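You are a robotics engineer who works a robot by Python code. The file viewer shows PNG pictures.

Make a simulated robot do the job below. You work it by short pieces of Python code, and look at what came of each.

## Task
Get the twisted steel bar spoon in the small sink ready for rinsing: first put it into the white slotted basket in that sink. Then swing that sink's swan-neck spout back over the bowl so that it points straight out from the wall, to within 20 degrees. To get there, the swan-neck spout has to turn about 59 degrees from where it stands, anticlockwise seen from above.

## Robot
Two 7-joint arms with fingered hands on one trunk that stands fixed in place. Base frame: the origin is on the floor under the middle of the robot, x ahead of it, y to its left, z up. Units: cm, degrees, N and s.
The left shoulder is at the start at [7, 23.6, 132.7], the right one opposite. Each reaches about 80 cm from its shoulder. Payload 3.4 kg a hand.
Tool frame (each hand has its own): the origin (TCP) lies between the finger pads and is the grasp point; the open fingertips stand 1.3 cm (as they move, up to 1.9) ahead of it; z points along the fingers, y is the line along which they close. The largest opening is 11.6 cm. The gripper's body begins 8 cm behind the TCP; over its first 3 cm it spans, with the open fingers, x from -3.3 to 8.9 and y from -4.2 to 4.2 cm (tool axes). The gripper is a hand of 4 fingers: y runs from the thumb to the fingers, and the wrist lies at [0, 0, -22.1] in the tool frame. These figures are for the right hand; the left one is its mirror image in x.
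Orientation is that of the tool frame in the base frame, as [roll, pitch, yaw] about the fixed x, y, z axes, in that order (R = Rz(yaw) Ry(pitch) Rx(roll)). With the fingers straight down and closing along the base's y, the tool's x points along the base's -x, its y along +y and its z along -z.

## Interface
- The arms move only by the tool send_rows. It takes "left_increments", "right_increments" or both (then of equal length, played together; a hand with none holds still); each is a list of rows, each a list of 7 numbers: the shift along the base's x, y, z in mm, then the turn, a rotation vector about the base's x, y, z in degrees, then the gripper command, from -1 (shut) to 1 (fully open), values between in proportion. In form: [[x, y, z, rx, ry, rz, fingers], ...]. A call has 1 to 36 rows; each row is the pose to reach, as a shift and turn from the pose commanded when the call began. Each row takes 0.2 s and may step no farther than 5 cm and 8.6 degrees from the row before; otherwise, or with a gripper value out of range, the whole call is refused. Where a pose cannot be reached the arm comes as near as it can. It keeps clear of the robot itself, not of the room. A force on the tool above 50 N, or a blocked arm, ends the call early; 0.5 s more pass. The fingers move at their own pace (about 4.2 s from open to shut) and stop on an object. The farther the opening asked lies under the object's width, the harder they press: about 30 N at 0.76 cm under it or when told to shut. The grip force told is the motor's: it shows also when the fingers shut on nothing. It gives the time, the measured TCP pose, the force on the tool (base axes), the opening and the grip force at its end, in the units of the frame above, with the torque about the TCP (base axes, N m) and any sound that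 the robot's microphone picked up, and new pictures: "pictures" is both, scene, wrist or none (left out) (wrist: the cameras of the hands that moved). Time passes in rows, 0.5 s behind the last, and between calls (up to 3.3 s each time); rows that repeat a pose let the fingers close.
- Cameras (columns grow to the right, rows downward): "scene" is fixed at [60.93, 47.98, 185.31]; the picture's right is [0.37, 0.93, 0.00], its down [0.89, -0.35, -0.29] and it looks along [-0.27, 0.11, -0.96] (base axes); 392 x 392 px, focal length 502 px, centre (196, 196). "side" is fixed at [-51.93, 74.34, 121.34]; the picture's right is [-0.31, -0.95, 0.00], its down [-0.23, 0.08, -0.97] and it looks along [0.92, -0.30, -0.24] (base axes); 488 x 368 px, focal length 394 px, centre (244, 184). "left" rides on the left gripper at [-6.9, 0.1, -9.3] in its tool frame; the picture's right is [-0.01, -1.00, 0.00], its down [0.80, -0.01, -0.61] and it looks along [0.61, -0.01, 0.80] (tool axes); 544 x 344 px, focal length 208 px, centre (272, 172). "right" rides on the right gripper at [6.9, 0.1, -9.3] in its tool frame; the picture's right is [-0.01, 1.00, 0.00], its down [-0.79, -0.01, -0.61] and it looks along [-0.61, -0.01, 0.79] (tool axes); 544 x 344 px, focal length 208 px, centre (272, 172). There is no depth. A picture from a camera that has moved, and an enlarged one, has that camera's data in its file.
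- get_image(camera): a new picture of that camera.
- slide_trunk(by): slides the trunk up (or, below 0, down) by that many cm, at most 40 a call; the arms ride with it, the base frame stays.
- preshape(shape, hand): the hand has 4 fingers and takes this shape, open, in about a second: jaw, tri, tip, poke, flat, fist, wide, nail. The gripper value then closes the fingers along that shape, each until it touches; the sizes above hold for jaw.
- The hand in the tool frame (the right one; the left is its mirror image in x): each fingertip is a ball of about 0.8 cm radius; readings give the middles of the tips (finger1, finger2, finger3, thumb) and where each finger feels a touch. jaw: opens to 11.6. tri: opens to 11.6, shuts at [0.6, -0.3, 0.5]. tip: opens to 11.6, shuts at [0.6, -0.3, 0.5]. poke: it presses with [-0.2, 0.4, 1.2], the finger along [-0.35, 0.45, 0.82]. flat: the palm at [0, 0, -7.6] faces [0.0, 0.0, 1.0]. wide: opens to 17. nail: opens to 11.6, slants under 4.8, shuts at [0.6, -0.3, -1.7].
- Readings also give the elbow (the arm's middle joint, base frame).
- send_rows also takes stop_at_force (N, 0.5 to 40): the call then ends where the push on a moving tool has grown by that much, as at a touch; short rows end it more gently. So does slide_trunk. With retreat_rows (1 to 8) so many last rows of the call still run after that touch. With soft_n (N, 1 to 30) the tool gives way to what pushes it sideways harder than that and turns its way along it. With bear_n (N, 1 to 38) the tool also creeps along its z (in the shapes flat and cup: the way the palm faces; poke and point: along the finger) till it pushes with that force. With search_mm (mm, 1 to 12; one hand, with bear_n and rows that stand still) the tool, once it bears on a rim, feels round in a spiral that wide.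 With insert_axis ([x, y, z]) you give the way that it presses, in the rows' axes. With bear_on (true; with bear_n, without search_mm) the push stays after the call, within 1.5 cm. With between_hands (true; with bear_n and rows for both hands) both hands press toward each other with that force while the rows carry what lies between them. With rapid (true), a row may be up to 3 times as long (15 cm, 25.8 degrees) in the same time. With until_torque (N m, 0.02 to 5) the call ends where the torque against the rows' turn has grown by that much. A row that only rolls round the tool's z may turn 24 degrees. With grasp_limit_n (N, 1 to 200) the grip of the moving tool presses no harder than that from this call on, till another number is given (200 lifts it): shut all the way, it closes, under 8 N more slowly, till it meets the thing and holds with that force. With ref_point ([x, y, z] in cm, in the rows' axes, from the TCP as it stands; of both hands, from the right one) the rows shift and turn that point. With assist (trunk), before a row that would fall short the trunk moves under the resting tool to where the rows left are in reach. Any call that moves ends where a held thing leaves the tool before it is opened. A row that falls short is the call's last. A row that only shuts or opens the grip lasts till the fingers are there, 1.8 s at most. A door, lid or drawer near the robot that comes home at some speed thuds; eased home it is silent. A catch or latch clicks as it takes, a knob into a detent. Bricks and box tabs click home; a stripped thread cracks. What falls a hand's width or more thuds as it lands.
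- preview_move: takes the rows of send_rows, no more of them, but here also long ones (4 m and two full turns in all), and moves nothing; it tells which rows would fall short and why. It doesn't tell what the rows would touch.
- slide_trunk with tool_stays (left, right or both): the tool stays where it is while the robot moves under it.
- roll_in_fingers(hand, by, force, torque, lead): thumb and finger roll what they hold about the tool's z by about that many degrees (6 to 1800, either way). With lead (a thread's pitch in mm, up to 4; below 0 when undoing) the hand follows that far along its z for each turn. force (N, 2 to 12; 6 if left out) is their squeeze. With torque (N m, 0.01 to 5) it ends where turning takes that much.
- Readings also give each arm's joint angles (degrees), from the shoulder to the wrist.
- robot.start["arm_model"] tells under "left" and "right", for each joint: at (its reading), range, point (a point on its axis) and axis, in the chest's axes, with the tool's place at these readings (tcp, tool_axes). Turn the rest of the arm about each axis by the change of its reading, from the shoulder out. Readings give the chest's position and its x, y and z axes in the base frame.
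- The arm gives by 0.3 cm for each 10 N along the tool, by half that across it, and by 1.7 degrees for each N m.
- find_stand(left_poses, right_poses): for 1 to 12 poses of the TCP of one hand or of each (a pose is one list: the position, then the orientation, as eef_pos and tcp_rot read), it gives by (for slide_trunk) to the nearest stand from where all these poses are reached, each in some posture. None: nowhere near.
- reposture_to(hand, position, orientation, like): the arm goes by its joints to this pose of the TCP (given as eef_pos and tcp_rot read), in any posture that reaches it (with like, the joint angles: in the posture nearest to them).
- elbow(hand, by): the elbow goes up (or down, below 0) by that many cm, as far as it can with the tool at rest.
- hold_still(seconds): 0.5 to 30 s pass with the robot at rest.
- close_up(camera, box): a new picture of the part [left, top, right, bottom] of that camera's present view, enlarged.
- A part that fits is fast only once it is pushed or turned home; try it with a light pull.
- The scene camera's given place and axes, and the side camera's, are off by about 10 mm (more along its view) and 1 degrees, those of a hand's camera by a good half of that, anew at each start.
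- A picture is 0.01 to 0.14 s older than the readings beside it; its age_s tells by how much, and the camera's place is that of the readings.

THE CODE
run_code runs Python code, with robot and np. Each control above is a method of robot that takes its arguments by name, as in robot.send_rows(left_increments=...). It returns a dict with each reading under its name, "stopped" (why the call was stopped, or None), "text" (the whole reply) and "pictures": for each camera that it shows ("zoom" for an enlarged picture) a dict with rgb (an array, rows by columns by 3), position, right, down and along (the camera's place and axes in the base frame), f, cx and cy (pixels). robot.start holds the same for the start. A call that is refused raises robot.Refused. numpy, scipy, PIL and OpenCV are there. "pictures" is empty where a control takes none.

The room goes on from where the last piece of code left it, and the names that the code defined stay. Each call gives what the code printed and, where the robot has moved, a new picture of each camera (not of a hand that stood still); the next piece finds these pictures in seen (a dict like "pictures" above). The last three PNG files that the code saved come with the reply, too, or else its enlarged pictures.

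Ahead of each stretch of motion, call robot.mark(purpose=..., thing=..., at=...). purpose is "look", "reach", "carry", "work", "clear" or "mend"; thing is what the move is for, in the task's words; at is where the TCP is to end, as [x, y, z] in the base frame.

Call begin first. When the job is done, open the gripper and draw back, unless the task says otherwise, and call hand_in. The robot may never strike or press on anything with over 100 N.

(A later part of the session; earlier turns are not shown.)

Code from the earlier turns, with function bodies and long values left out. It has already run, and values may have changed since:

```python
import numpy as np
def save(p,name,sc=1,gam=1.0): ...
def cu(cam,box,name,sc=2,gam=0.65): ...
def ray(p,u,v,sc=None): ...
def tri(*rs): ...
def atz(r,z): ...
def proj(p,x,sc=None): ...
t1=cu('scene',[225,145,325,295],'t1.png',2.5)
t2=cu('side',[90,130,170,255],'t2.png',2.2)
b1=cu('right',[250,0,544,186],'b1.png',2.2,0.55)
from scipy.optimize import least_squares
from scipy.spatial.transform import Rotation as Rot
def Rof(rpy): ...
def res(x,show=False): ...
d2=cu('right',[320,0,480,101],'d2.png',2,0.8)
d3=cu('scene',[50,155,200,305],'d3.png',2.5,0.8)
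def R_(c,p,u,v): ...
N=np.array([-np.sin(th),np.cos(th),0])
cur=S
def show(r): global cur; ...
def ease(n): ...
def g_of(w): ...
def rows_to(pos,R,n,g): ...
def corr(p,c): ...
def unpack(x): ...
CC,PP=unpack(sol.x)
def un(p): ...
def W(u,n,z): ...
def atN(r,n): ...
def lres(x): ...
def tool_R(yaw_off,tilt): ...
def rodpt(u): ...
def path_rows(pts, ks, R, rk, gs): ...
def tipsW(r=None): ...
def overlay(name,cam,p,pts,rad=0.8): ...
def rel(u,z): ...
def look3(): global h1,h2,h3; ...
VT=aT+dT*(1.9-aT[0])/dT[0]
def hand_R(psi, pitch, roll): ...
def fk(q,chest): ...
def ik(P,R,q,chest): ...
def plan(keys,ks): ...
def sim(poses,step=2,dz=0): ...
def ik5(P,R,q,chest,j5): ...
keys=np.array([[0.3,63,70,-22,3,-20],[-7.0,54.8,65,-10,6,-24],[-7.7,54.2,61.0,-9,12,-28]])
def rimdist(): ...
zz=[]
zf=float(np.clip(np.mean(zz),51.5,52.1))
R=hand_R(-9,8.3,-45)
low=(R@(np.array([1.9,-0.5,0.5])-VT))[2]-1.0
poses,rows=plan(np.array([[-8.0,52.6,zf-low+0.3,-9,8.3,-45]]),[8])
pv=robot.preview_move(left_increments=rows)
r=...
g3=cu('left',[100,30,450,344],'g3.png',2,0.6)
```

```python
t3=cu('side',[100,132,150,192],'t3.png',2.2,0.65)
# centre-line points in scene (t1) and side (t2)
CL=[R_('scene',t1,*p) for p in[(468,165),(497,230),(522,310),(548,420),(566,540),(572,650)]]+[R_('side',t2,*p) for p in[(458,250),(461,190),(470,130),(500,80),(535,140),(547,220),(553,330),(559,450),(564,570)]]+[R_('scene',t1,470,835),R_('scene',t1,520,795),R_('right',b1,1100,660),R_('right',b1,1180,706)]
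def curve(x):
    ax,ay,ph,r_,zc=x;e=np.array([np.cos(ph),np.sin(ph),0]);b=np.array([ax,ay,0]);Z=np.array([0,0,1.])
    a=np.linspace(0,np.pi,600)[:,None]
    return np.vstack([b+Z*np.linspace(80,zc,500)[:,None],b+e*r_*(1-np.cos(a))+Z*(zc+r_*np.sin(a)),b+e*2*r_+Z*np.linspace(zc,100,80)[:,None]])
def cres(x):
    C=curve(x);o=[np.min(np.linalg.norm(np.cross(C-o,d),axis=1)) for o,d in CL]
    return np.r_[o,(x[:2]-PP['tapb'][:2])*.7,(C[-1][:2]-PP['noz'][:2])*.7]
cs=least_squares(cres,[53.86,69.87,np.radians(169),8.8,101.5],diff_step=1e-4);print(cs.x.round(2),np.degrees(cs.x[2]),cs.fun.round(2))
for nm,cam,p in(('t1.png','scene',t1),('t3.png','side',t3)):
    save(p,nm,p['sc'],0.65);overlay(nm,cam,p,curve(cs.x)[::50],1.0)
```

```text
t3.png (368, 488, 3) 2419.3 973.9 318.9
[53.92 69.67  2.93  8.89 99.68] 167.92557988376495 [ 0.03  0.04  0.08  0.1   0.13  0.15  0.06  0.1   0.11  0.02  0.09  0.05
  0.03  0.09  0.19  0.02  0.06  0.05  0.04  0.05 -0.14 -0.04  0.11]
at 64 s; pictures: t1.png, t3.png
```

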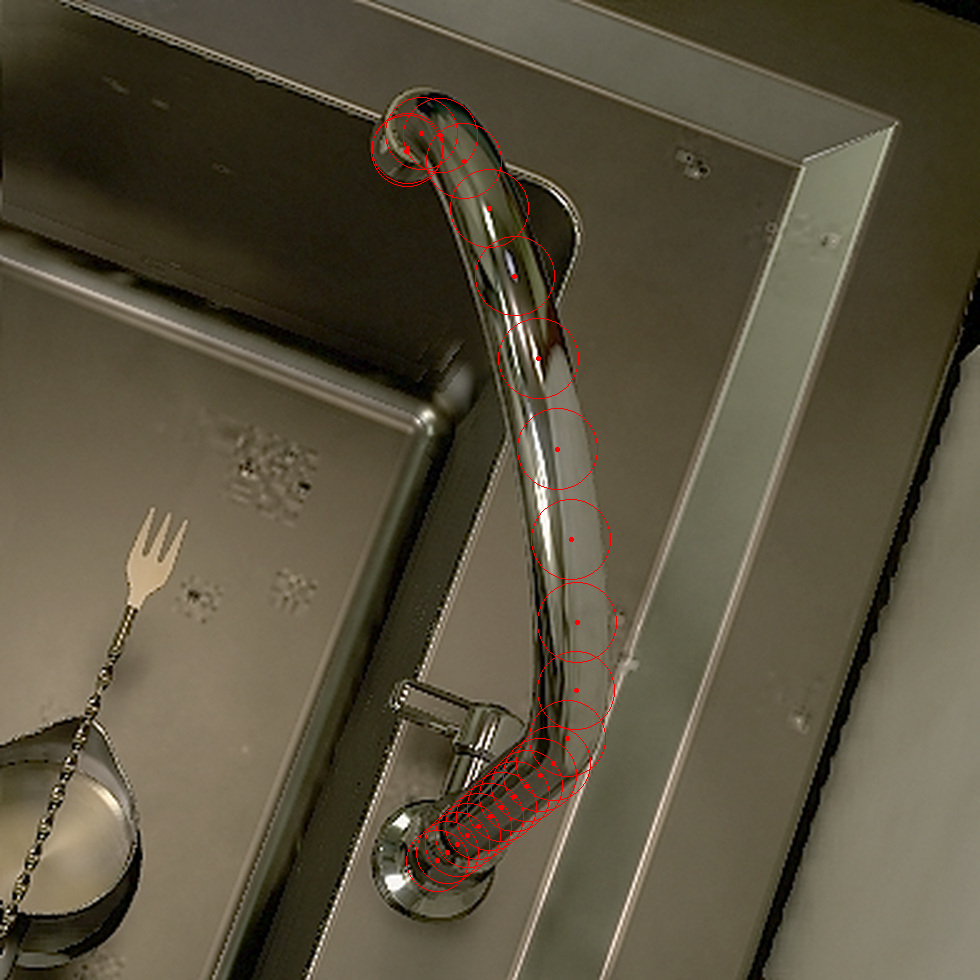

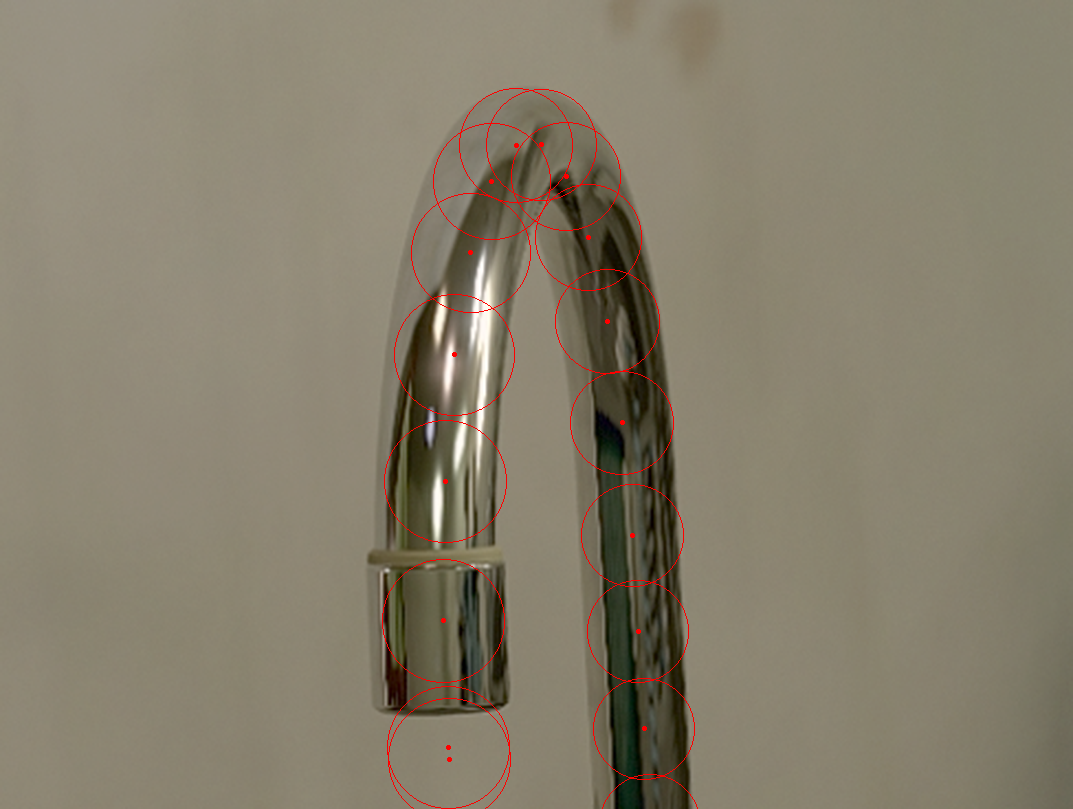

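```python
ax,ay,ph,r_,zc=cs.x;Z=np.array([0,0,1.]);B=np.array([ax,ay,0]);E=np.array([np.cos(ph),np.sin(ph),0])
a=np.radians(45)
Pt=B+E*r_*(1+np.sin(a))+Z*(zc+r_*np.cos(a))
zt=-(E*np.sin(a)+Z*np.cos(a));xt=E*np.cos(a)-Z*np.sin(a);yt=np.cross(zt,xt)
Rs=np.array([xt,yt,zt]).T@Rot.from_euler('x',-12,degrees=True).as_matrix()
Gs=Pt-0.3*Rs[:,2];pre=Gs-5*Rs[:,2]
print(Gs.round(1),pre.round(1),'wrist',(Gs-22.1*Rs[:,2]).round(1))
p0=np.array(cur['left_eef_pos']);Rc=Rof(cur['left_tcp_rot'])
rows=path_rows([p0+[0,0.5,7],np.array([33.5,51,82]),np.array([31.5,64.5,107]),pre],[5,13,22,29],Rs,(4,27),lambda k:g_of(4.0) if k<5 else g_of(5.5))
poses=[(p0+np.array(w[:3])/10,Rot.from_rotvec(np.radians(w[3:6])).as_matrix()@Rc) for w in rows]
def swing(P,R,deg):
    Rz=Rot.from_euler('z',deg,degrees=True).as_matrix();return B+Rz@(P-B),Rz@R
more=[swing(Gs,Rs,d) for d in(0,15,30,45,58)]
def asrow(P,R,g):return [*map(float,(P-p0)*10),*map(float,np.degrees(Rot.from_matrix(R@Rc.T).as_rotvec())),float(g)]
pv=robot.preview_move(left_increments=rows+[asrow(P,R,0) for P,R in more]);print(pv['text'].split('\n')[0])
C=curve(cs.x);hp=np.array([[sx*1.9,sy*y,z] for sx in(-1,1) for sy in(-1,1) for y,z in((3.6,.5),(5.5,-4))]+[[-8.9,0,-9]])
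print('clear',[round(float(min(np.min(np.linalg.norm(C-(P+R@h),axis=1)) for h in hp)),1) for P,R in poses[16:]])
print('max step',np.max(np.linalg.norm(np.diff(np.array(rows)[:,:3],axis=0),axis=1)))
q=np.array(cur['left_joint angles']);ch=np.array(cur['chest position'])
for i,(P,R) in enumerate(poses+more):
    q=ik(P,R,q,ch)
    if i%4==0 or i>28:print(i,q.round(0),fk(q,ch)[2][3].round(0))
if 'every row is in reach' in pv['text']:
    robot.mark(purpose='reach',thing='swan-neck spout',at=list(map(float,Gs.round(1))))
    r=robot.send_rows(left_increments=rows);show(r)
    g1=cu('scene',[50,150,210,310],'g1.png',2,0.65)
    g3=cu('left',[120,0,420,344],'g3.png',2,0.6)
    h2=cu('side',[70,80,180,200],'h2.png',2,0.6)
```

```text
[ 38.9  72.8 106.2] [ 35.3  72.5 109.6] wrist [ 23.   71.5 121.5]
every row is in reach
clear [12.1, 10.9, 10.2, 9.2, 8.4, 7.8, 7.2, 6.5, 6.0, 5.8, 5.8, 6.0, 6.1]
max step 38.35328368944698
0 [ -23.   76.  -29.   97. -118.   19.  -93.] [ 6. 50. 98.]
4 [ -31.   99.  -29.  109. -129.   10.  -63.] [ 11.  51. 108.]
8 [ -11.  120.  -50.  119. -133.   -2.  -48.] [ 11.  48. 118.]
12 [  -6.  143.  -58.  121. -131.  -22.  -39.] [ 11.  42. 127.]
16 [  -4.  160.  -68.  113. -134.  -45.  -27.] [ 10.  35. 131.]
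20 [  -2.  161.  -74.   95. -136.  -61.  -16.] [  9.  35. 132.]
24 [  -5.  152.  -74.   78. -135.  -65.  -10.] [ 10.  39. 130.]
28 [ -10.  144.  -71.   62. -135.  -69.   -4.] [ 11.  42. 127.]
29 [ -15.  141.  -66.   61. -133.  -64.   -5.] [ 13.  43. 125.]
30 [ -12.  158.  -66.   88. -128.  -46.   -1.] [ 13.  36. 130.]
31 [ -15.  173.  -63.  104. -121.  -32.   10.] [ 15.  30. 132.]
32 [ -26.  188.  -62.  110. -116.  -27.   31.] [ 20.  22. 131.]
33 [ -41.  201.  -68.  108. -119.  -33.   59.] [ 25.  16. 126.]
stopped None
clock 71.9
left_eef_pos [35.28, 72.75, 109.7]
left_tcp_rot [168.1, 45.3, 168.1]
left_force [-0.3, 0.5, -0.4]
left_moment [0.0, 0.0, -0.01]
left_width 5.47
left_finger_force 0.0
left_fingertips [[-1.91, 3.61, 0.45], [1.96, 3.45, 0.43], [1.97, -3.54, 0.51], [-1.96, -3.55, 0.55]]
left_joint angles [56.0, 112.3, -39.0, 62.1, -59.0, 75.2, -139.2]
left_elbow [1.31, 49.65, 113.4]
chest position [0.17, 0.28, 106.69]
right_eef_pos [28.39, 1.23, 101.98]
g1.png (392, 392, 3) 1230.5 357.7 112.7
g3.png (344, 544, 3) 207.8 272.0 172.0
h2.png (368, 488, 3) 1209.6 608.9 318.9
at 72 s; pictures: scene, left, side, g1.png, g3.png, h2.png
```

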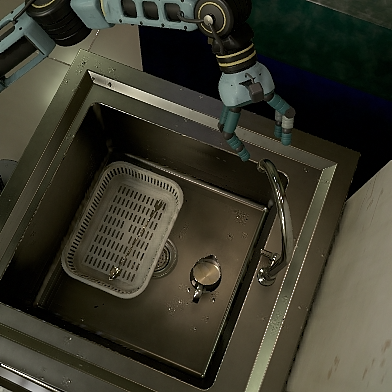

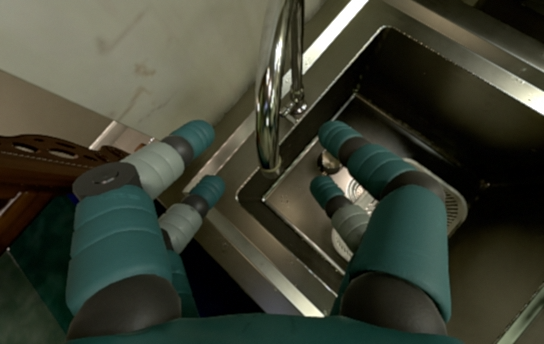

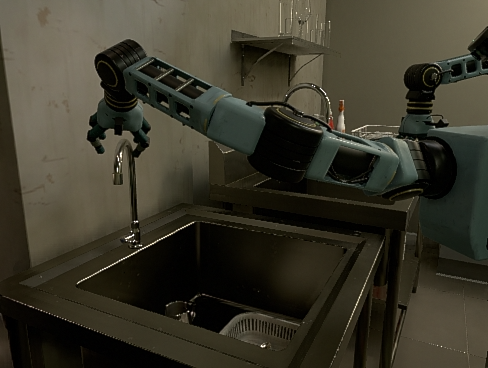

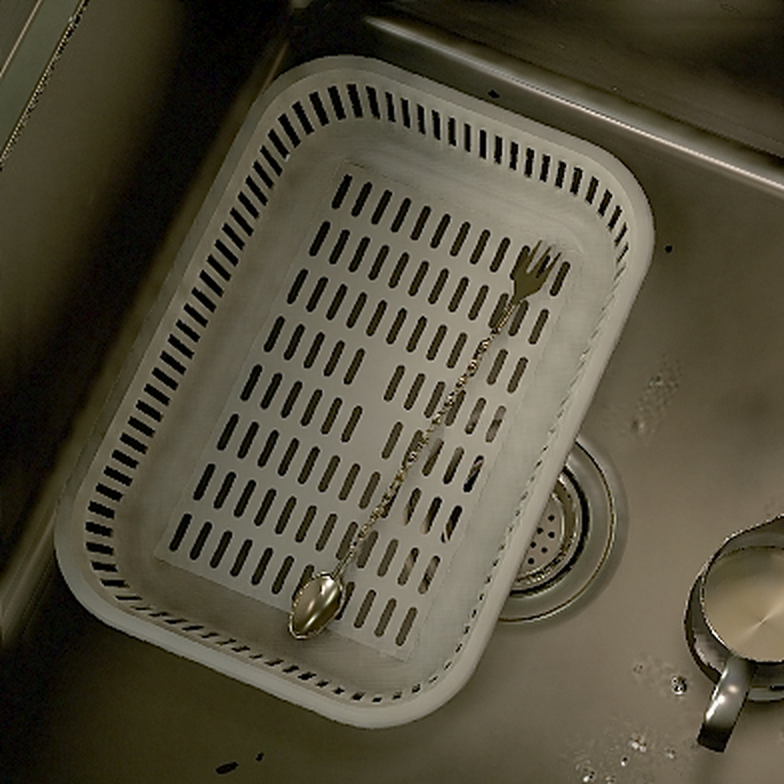

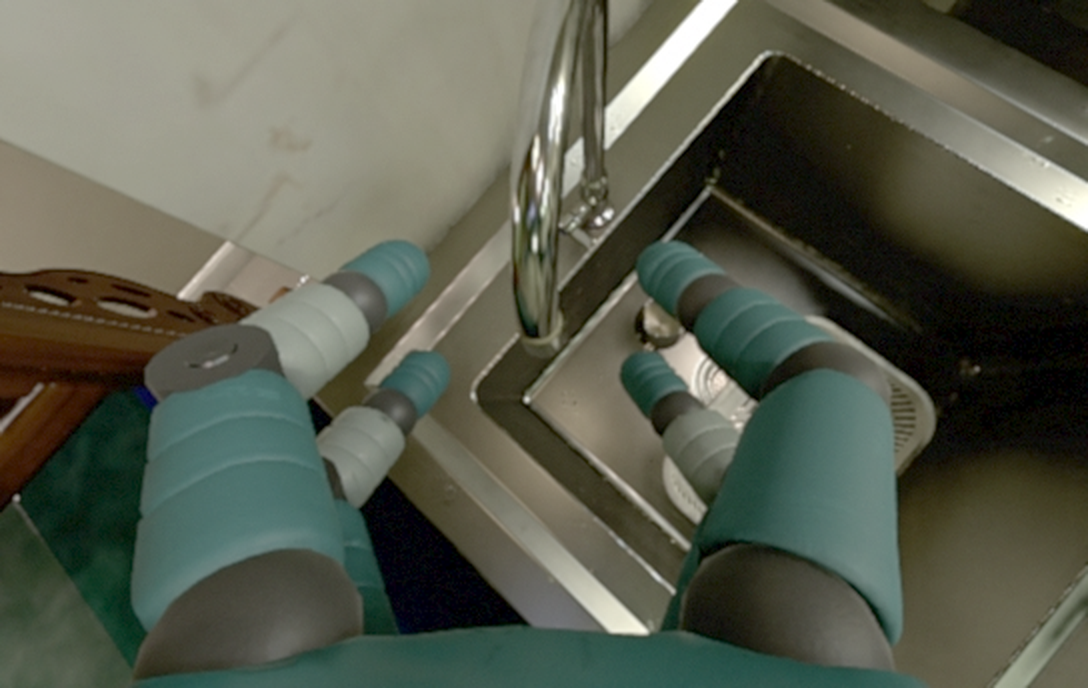

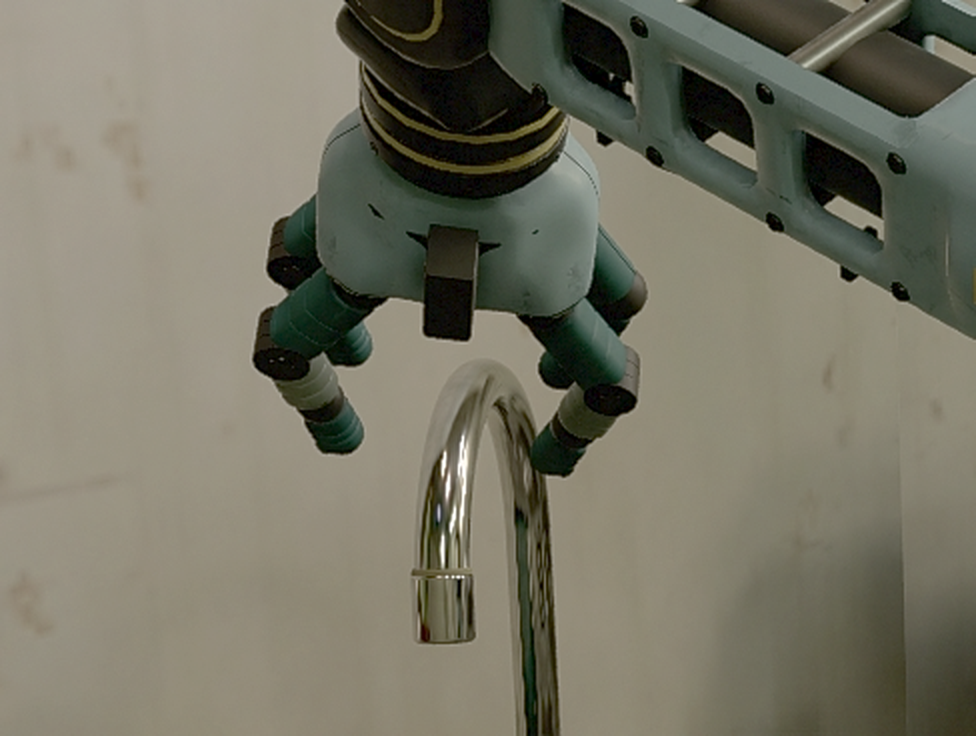

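```python
Gs2=Gs+0.25*Rs[:,2]+np.array([0,0.15,0])
r=robot.send_rows(left_increments=rows_to(Gs2,Rs,7,g_of(3.4)));show(r)
r=robot.send_rows(left_increments=[[0,0,0,0,0,0,-1]]*2,grasp_limit_n=12);show(r)
p0=np.array(cur['left_eef_pos']);Rc=Rof(cur['left_tcp_rot'])
sw=[swing(p0,Rc,58*s) for s in ease(20)]
rows=[asrow(P,R,-1) for P,R in sw]
pv=robot.preview_move(left_increments=rows);print(pv['text'].split('\n')[0])
if 'every row is in reach' in pv['text'] and 1.3<cur['left_width']<2.5:
    robot.mark(purpose='work',thing='swan-neck spout',at=list(map(float,sw[-1][0].round(1))))
    r=robot.send_rows(left_increments=rows,soft_n=18);show(r);print([l for l in r['text'].split('\n') if not l.startswith(('left','right','chest'))]);print(sw[-1][0])
g1=cu('scene',[160,170,320,330],'g1.png',2.5,0.65)
g3=cu('left',[120,0,420,344],'g3.png',2,0.6)
h2=cu('side',[100,90,260,260],'h2.png',2,0.6)
```

```text
stopped None
clock 73.7
left_eef_pos [39.06, 72.97, 105.78]
left_tcp_rot [168.2, 44.7, 168.0]
left_force [0.3, 0.2, -0.5]
left_moment [0.02, 0.03, 0.01]
left_width 3.31
left_finger_force 0.0
left_fingertips [[-1.83, 2.6, 0.43], [1.95, 2.48, 0.5], [1.88, -2.52, 0.48], [-1.87, -2.48, 0.42]]
left_joint angles [54.2, 107.4, -40.8, 61.7, -60.9, 69.9, -138.7]
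left_elbow [2.95, 50.03, 112.12]
chest position [0.19, 0.29, 106.69]
right_eef_pos [28.4, 1.23, 101.97]
stopped None
clock 76.2
left_eef_pos [39.07, 72.87, 105.89]
left_tcp_rot [168.1, 44.7, 167.9]
left_force [2.3, -1.2, -0.9]
left_moment [0.06, 0.0, -0.04]
left_width 1.24
left_finger_force 12.4
left_fingertips [[-1.94, 1.48, 0.56], [1.87, 1.49, 0.56], [1.91, -1.34, 0.43], [-1.76, -1.42, 0.51]]
left_joint angles [54.3, 107.7, -41.1, 62.1, -60.7, 69.8, -138.7]
left_elbow [3.07, 50.14, 112.28]
chest position [0.21, 0.43, 106.71]
right_eef_pos [28.44, 1.25, 101.96]
left_touch [[-2.01, 1.02, 0.26], [1.85, 1.02, 0.5], [1.92, -0.92, 0.32], [-1.89, -0.89, 0.45]]
every row is in reach
g1.png (392, 392, 3) 1230.5 88.2 63.7
g3.png (344, 544, 3) 207.8 272.0 172.0
h2.png (368, 488, 3) 853.9 382.5 203.5
at 76 s; pictures: scene, left, side, g1.png, g3.png, h2.png
```

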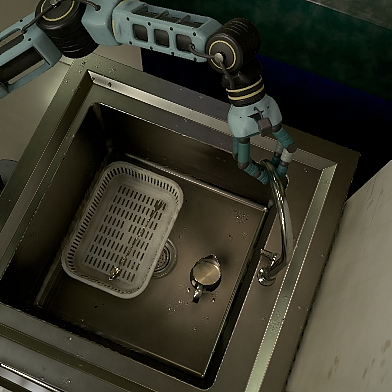

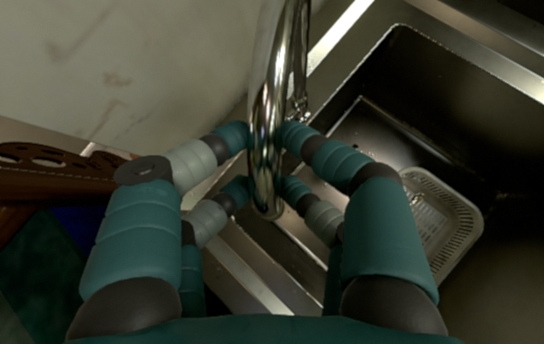

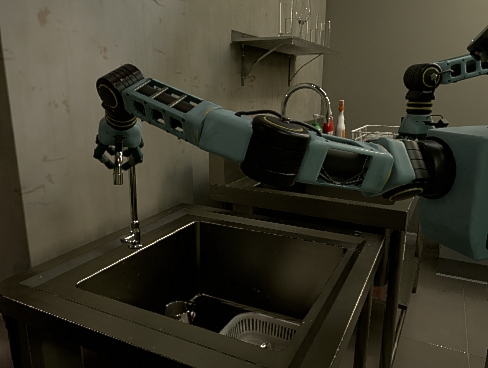

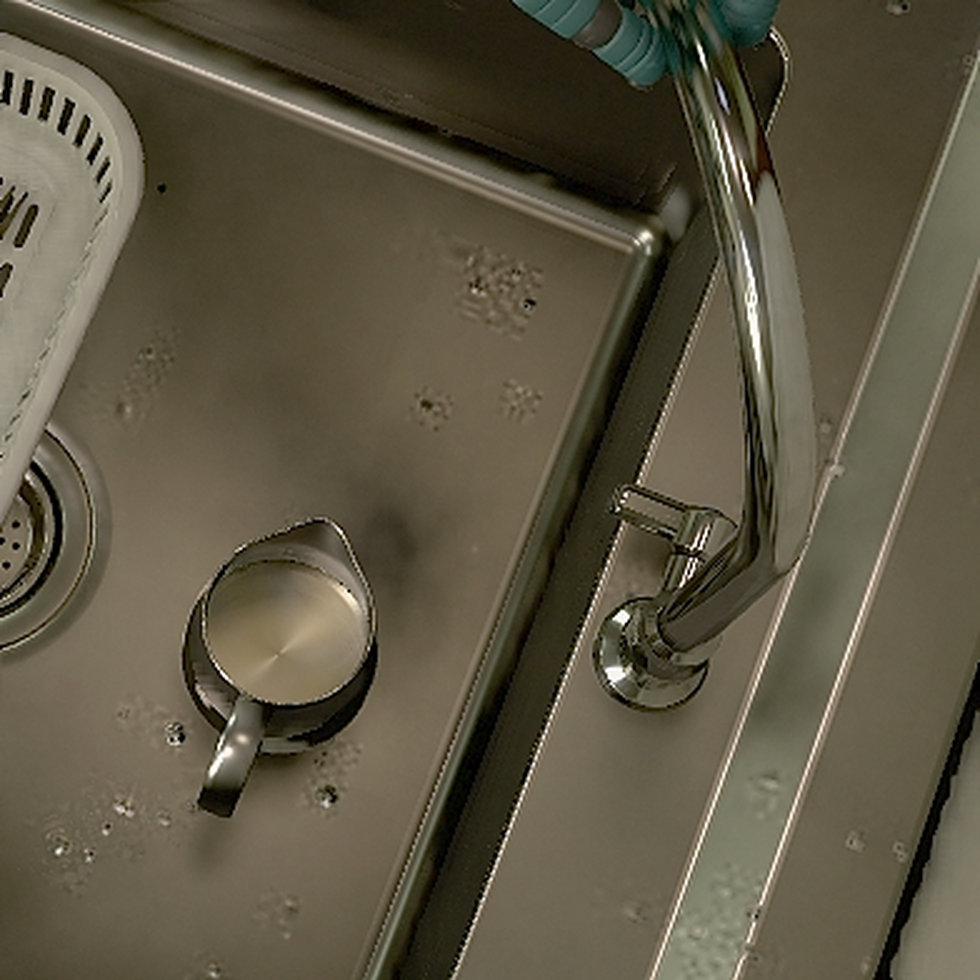

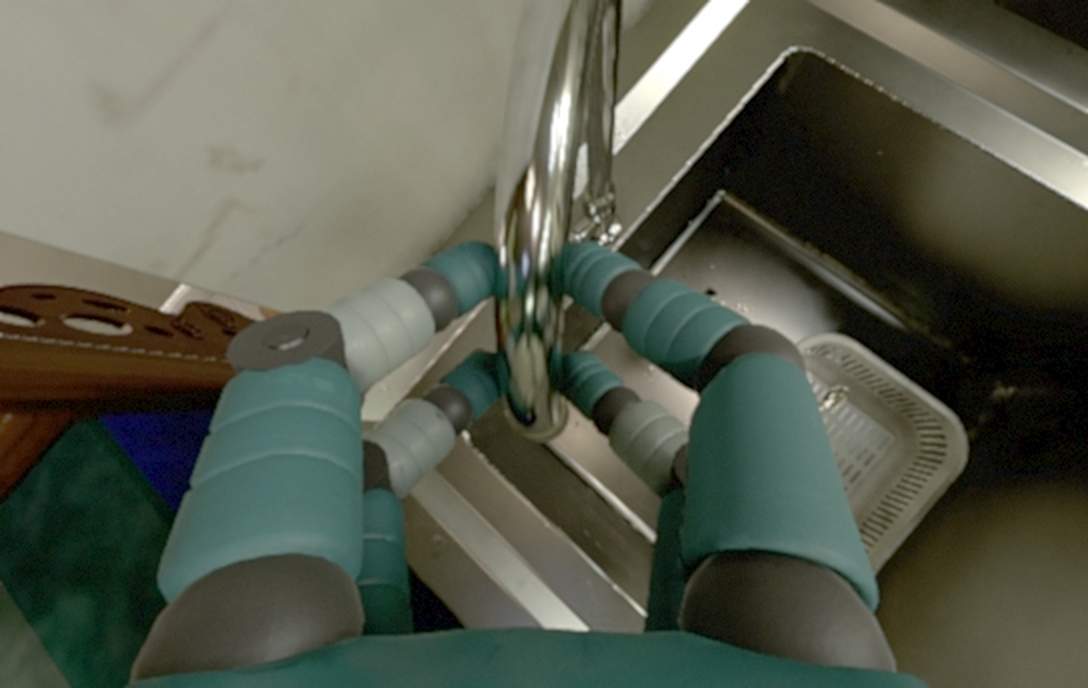

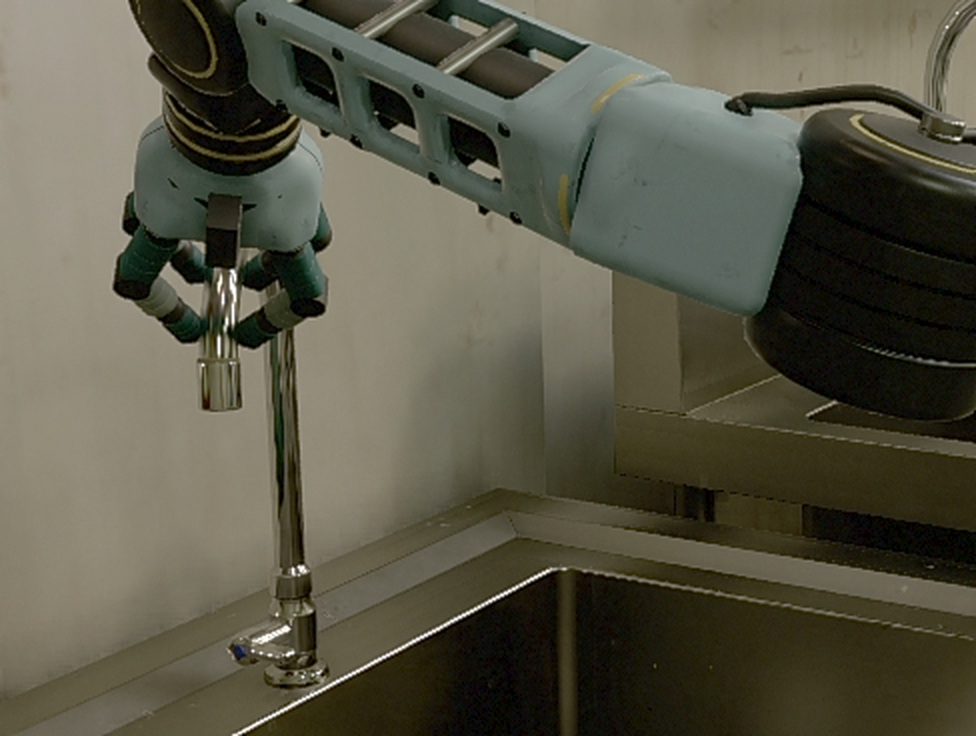

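```python
robot.mark(purpose='work',thing='swan-neck spout',at=list(map(float,sw[-1][0].round(1))))
r=robot.send_rows(left_increments=rows,soft_n=18);show(r);print([l for l in r['text'].split('\n') if not l.startswith(('left','right','chest'))]);print(sw[-1][0])
g1=cu('scene',[160,170,320,330],'g1.png',2.5,0.65)
h2=cu('side',[100,90,260,260],'h2.png',2,0.6)
xt_=cs.x.copy();xt_[2]=np.arctan2(-N[1],-N[0])
overlay('g1.png','scene',g1,curve(xt_)[:1100:60],1.0);overlay('h2.png','side',h2,curve(xt_)[:1100:60],1.0)
```

```text
stopped None
clock 80.6
left_eef_pos [43.4, 59.09, 105.83]
left_tcp_rot [167.9, 44.8, -134.4]
left_force [5.9, 5.6, 0.0]
left_moment [0.06, 0.03, -0.1]
left_width 1.21
left_finger_force 11.9
left_fingertips [[-1.94, 1.48, 0.56], [1.87, 1.49, 0.56], [1.91, -1.34, 0.43], [-1.76, -1.42, 0.51]]
left_joint angles [10.4, 141.2, -18.6, 108.5, -89.4, 57.9, -21.2]
left_elbow [5.92, 41.69, 127.43]
chest position [0.22, 0.31, 106.71]
right_eef_pos [28.59, 1.35, 101.91]
left_touch [[-1.93, 1.07, 0.33], [1.93, 1.04, 0.37], [1.83, -0.83, 0.39], [-1.91, -0.88, 0.36]]
['clock: 80.6', 'trunk travel left (down, up): [-57.3, 36.7]']
[ 43.33645971  58.76753562 105.89      ]
g1.png (392, 392, 3) 1230.5 88.2 63.7
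h2.png (368, 488, 3) 853.9 382.5 203.5
at 81 s; pictures: scene, left, side, g1.png, h2.png
```

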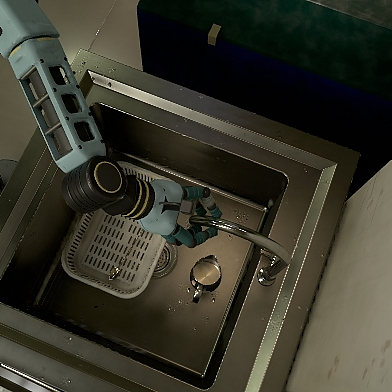

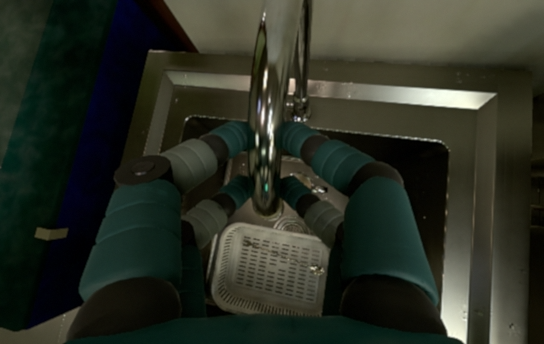

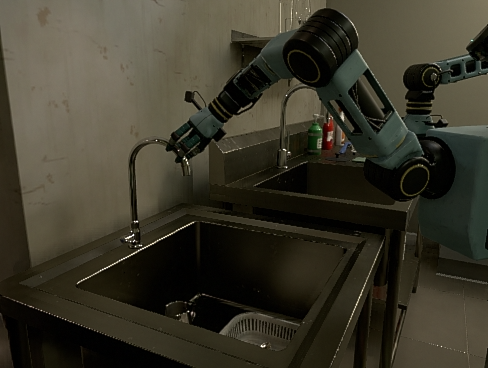

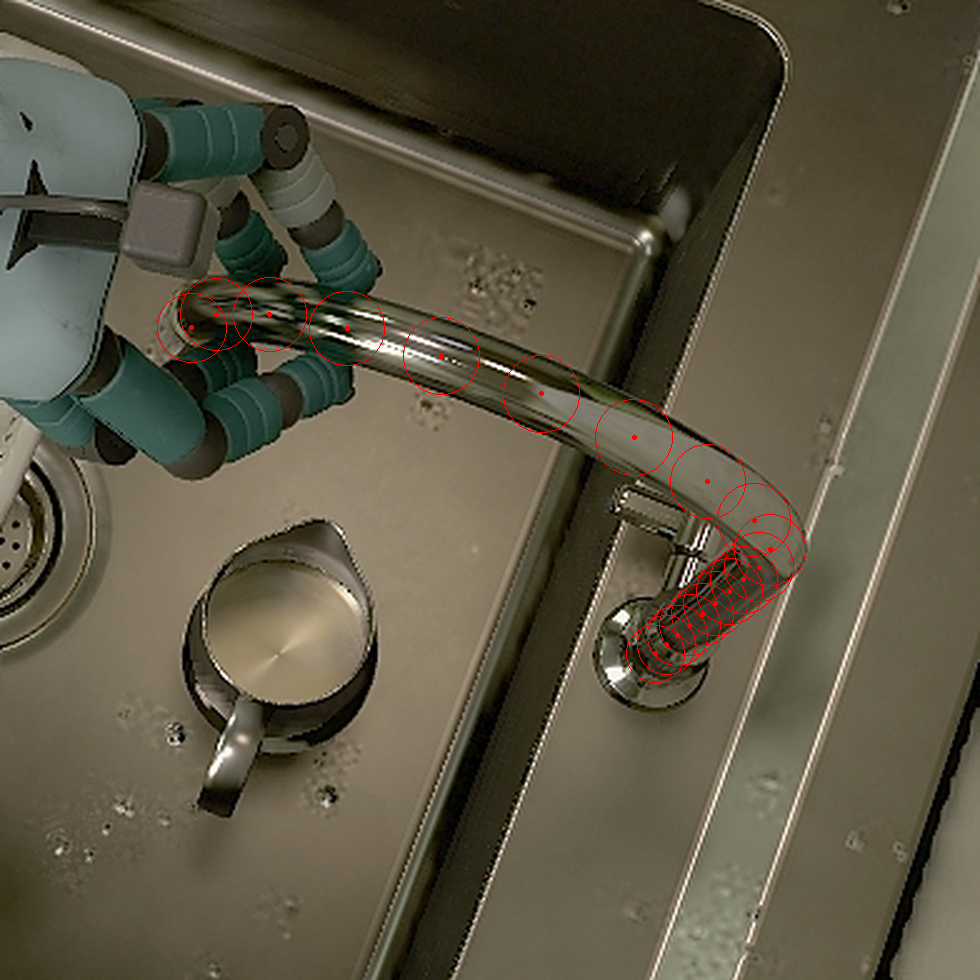

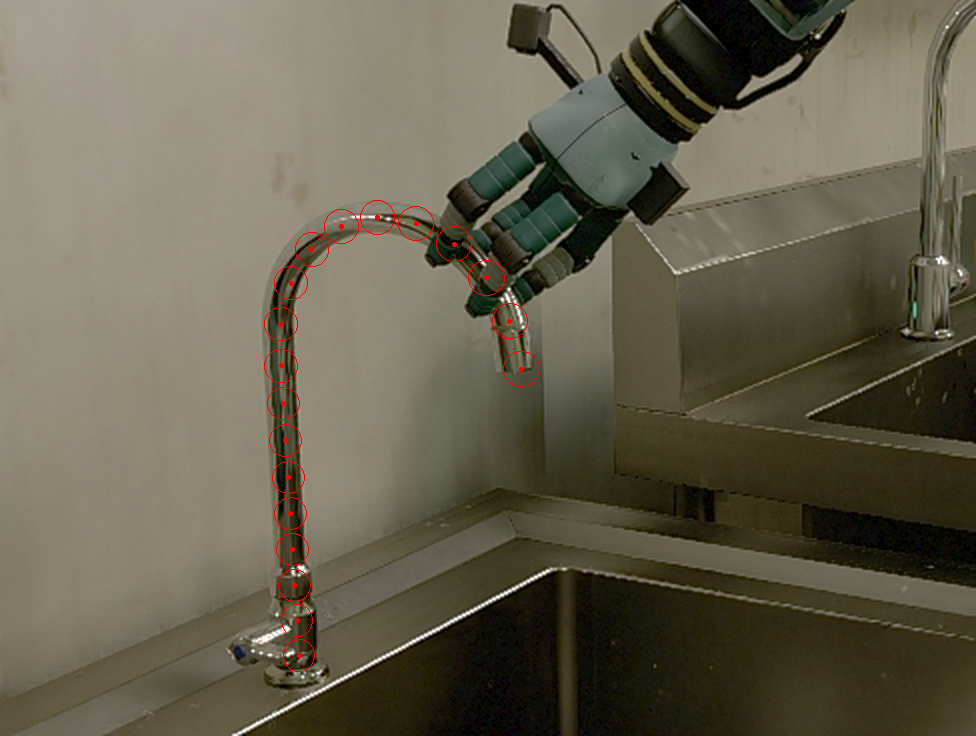

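```python
p0=np.array(cur['left_eef_pos']);Rc=Rof(cur['left_tcp_rot'])
end=p0-9*Rc[:,2]+np.array([-1,-1,8])
robot.mark(purpose='clear',thing='swan-neck spout',at=list(map(float,end.round(1))))
rows=[[0,0,0,0,0,0,float(g_of(4.5))]]+path_rows([p0-5*Rc[:,2],end],[5,13],Rc,(0,13),lambda k:1)
pv=robot.preview_move(left_increments=rows);print(pv['text'].split('\n')[0])
if 'every row is in reach' in pv['text']:
    r=robot.send_rows(left_increments=rows);show(r)
g1=cu('scene',[50,130,300,380],'g1.png',2.5,0.65)
h2=cu('side',[100,70,340,368],'h2.png',2,0.6)
overlay('g1.png','scene',g1,curve(xt_)[560:1100:120],1.0)
```

```text
every row is in reach
stopped None
clock 85.8
left_eef_pos [39.33, 51.83, 120.1]
left_tcp_rot [168.1, 44.7, -134.2]
left_force [-0.2, 0.0, -0.3]
left_moment [-0.01, 0.03, -0.01]
left_width 11.51
left_finger_force 0.1
left_fingertips [[-1.97, 6.6, 0.41], [1.96, 6.61, 0.53], [1.88, -6.54, 0.54], [-1.73, -6.63, 0.55]]
left_joint angles [18.8, 132.8, 8.2, 102.7, -86.5, 92.2, -31.2]
left_elbow [3.7, 43.4, 125.64]
chest position [0.17, 0.18, 106.73]
right_eef_pos [28.46, 1.19, 101.91]
g1.png (392, 392, 3) 787.5 228.9 103.5
h2.png (368, 488, 3) 487.1 273.6 140.8
at 86 s; pictures: scene, left, side, h2.png, g1.png
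```

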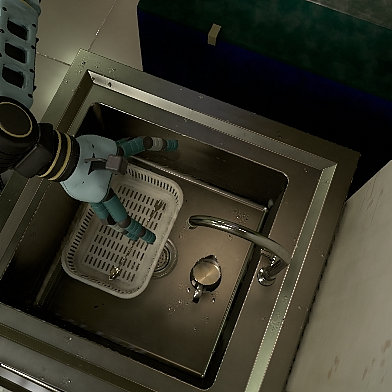

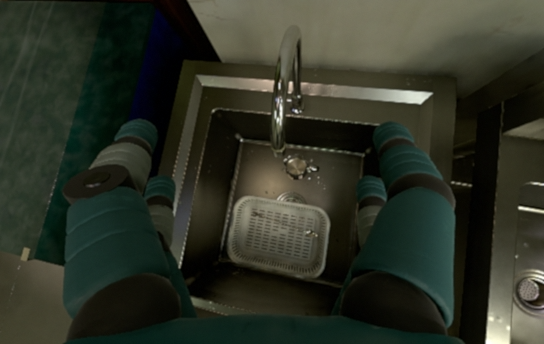

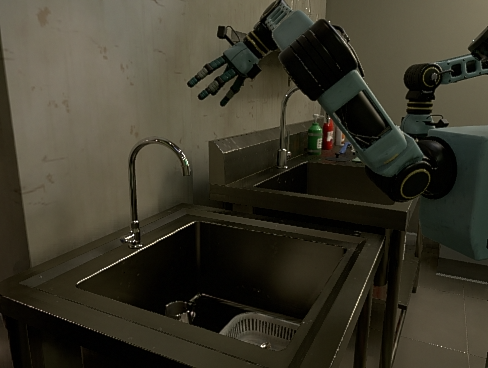

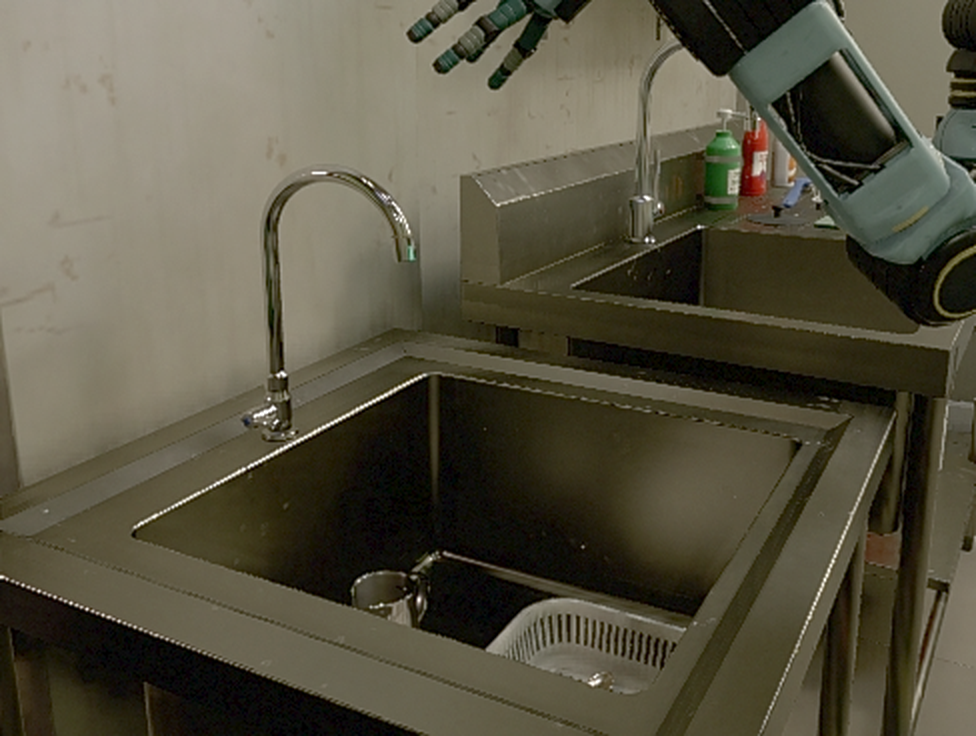

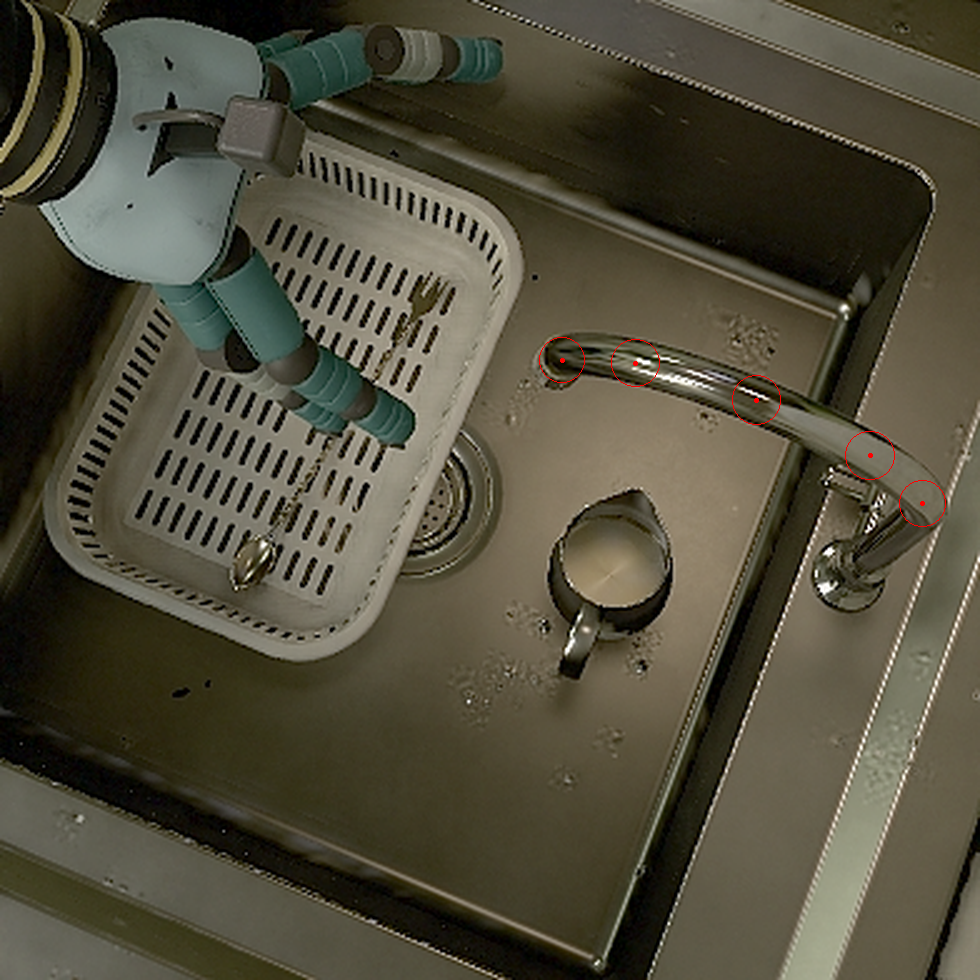

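Request:
hand_in()

```text
Handed in.
```

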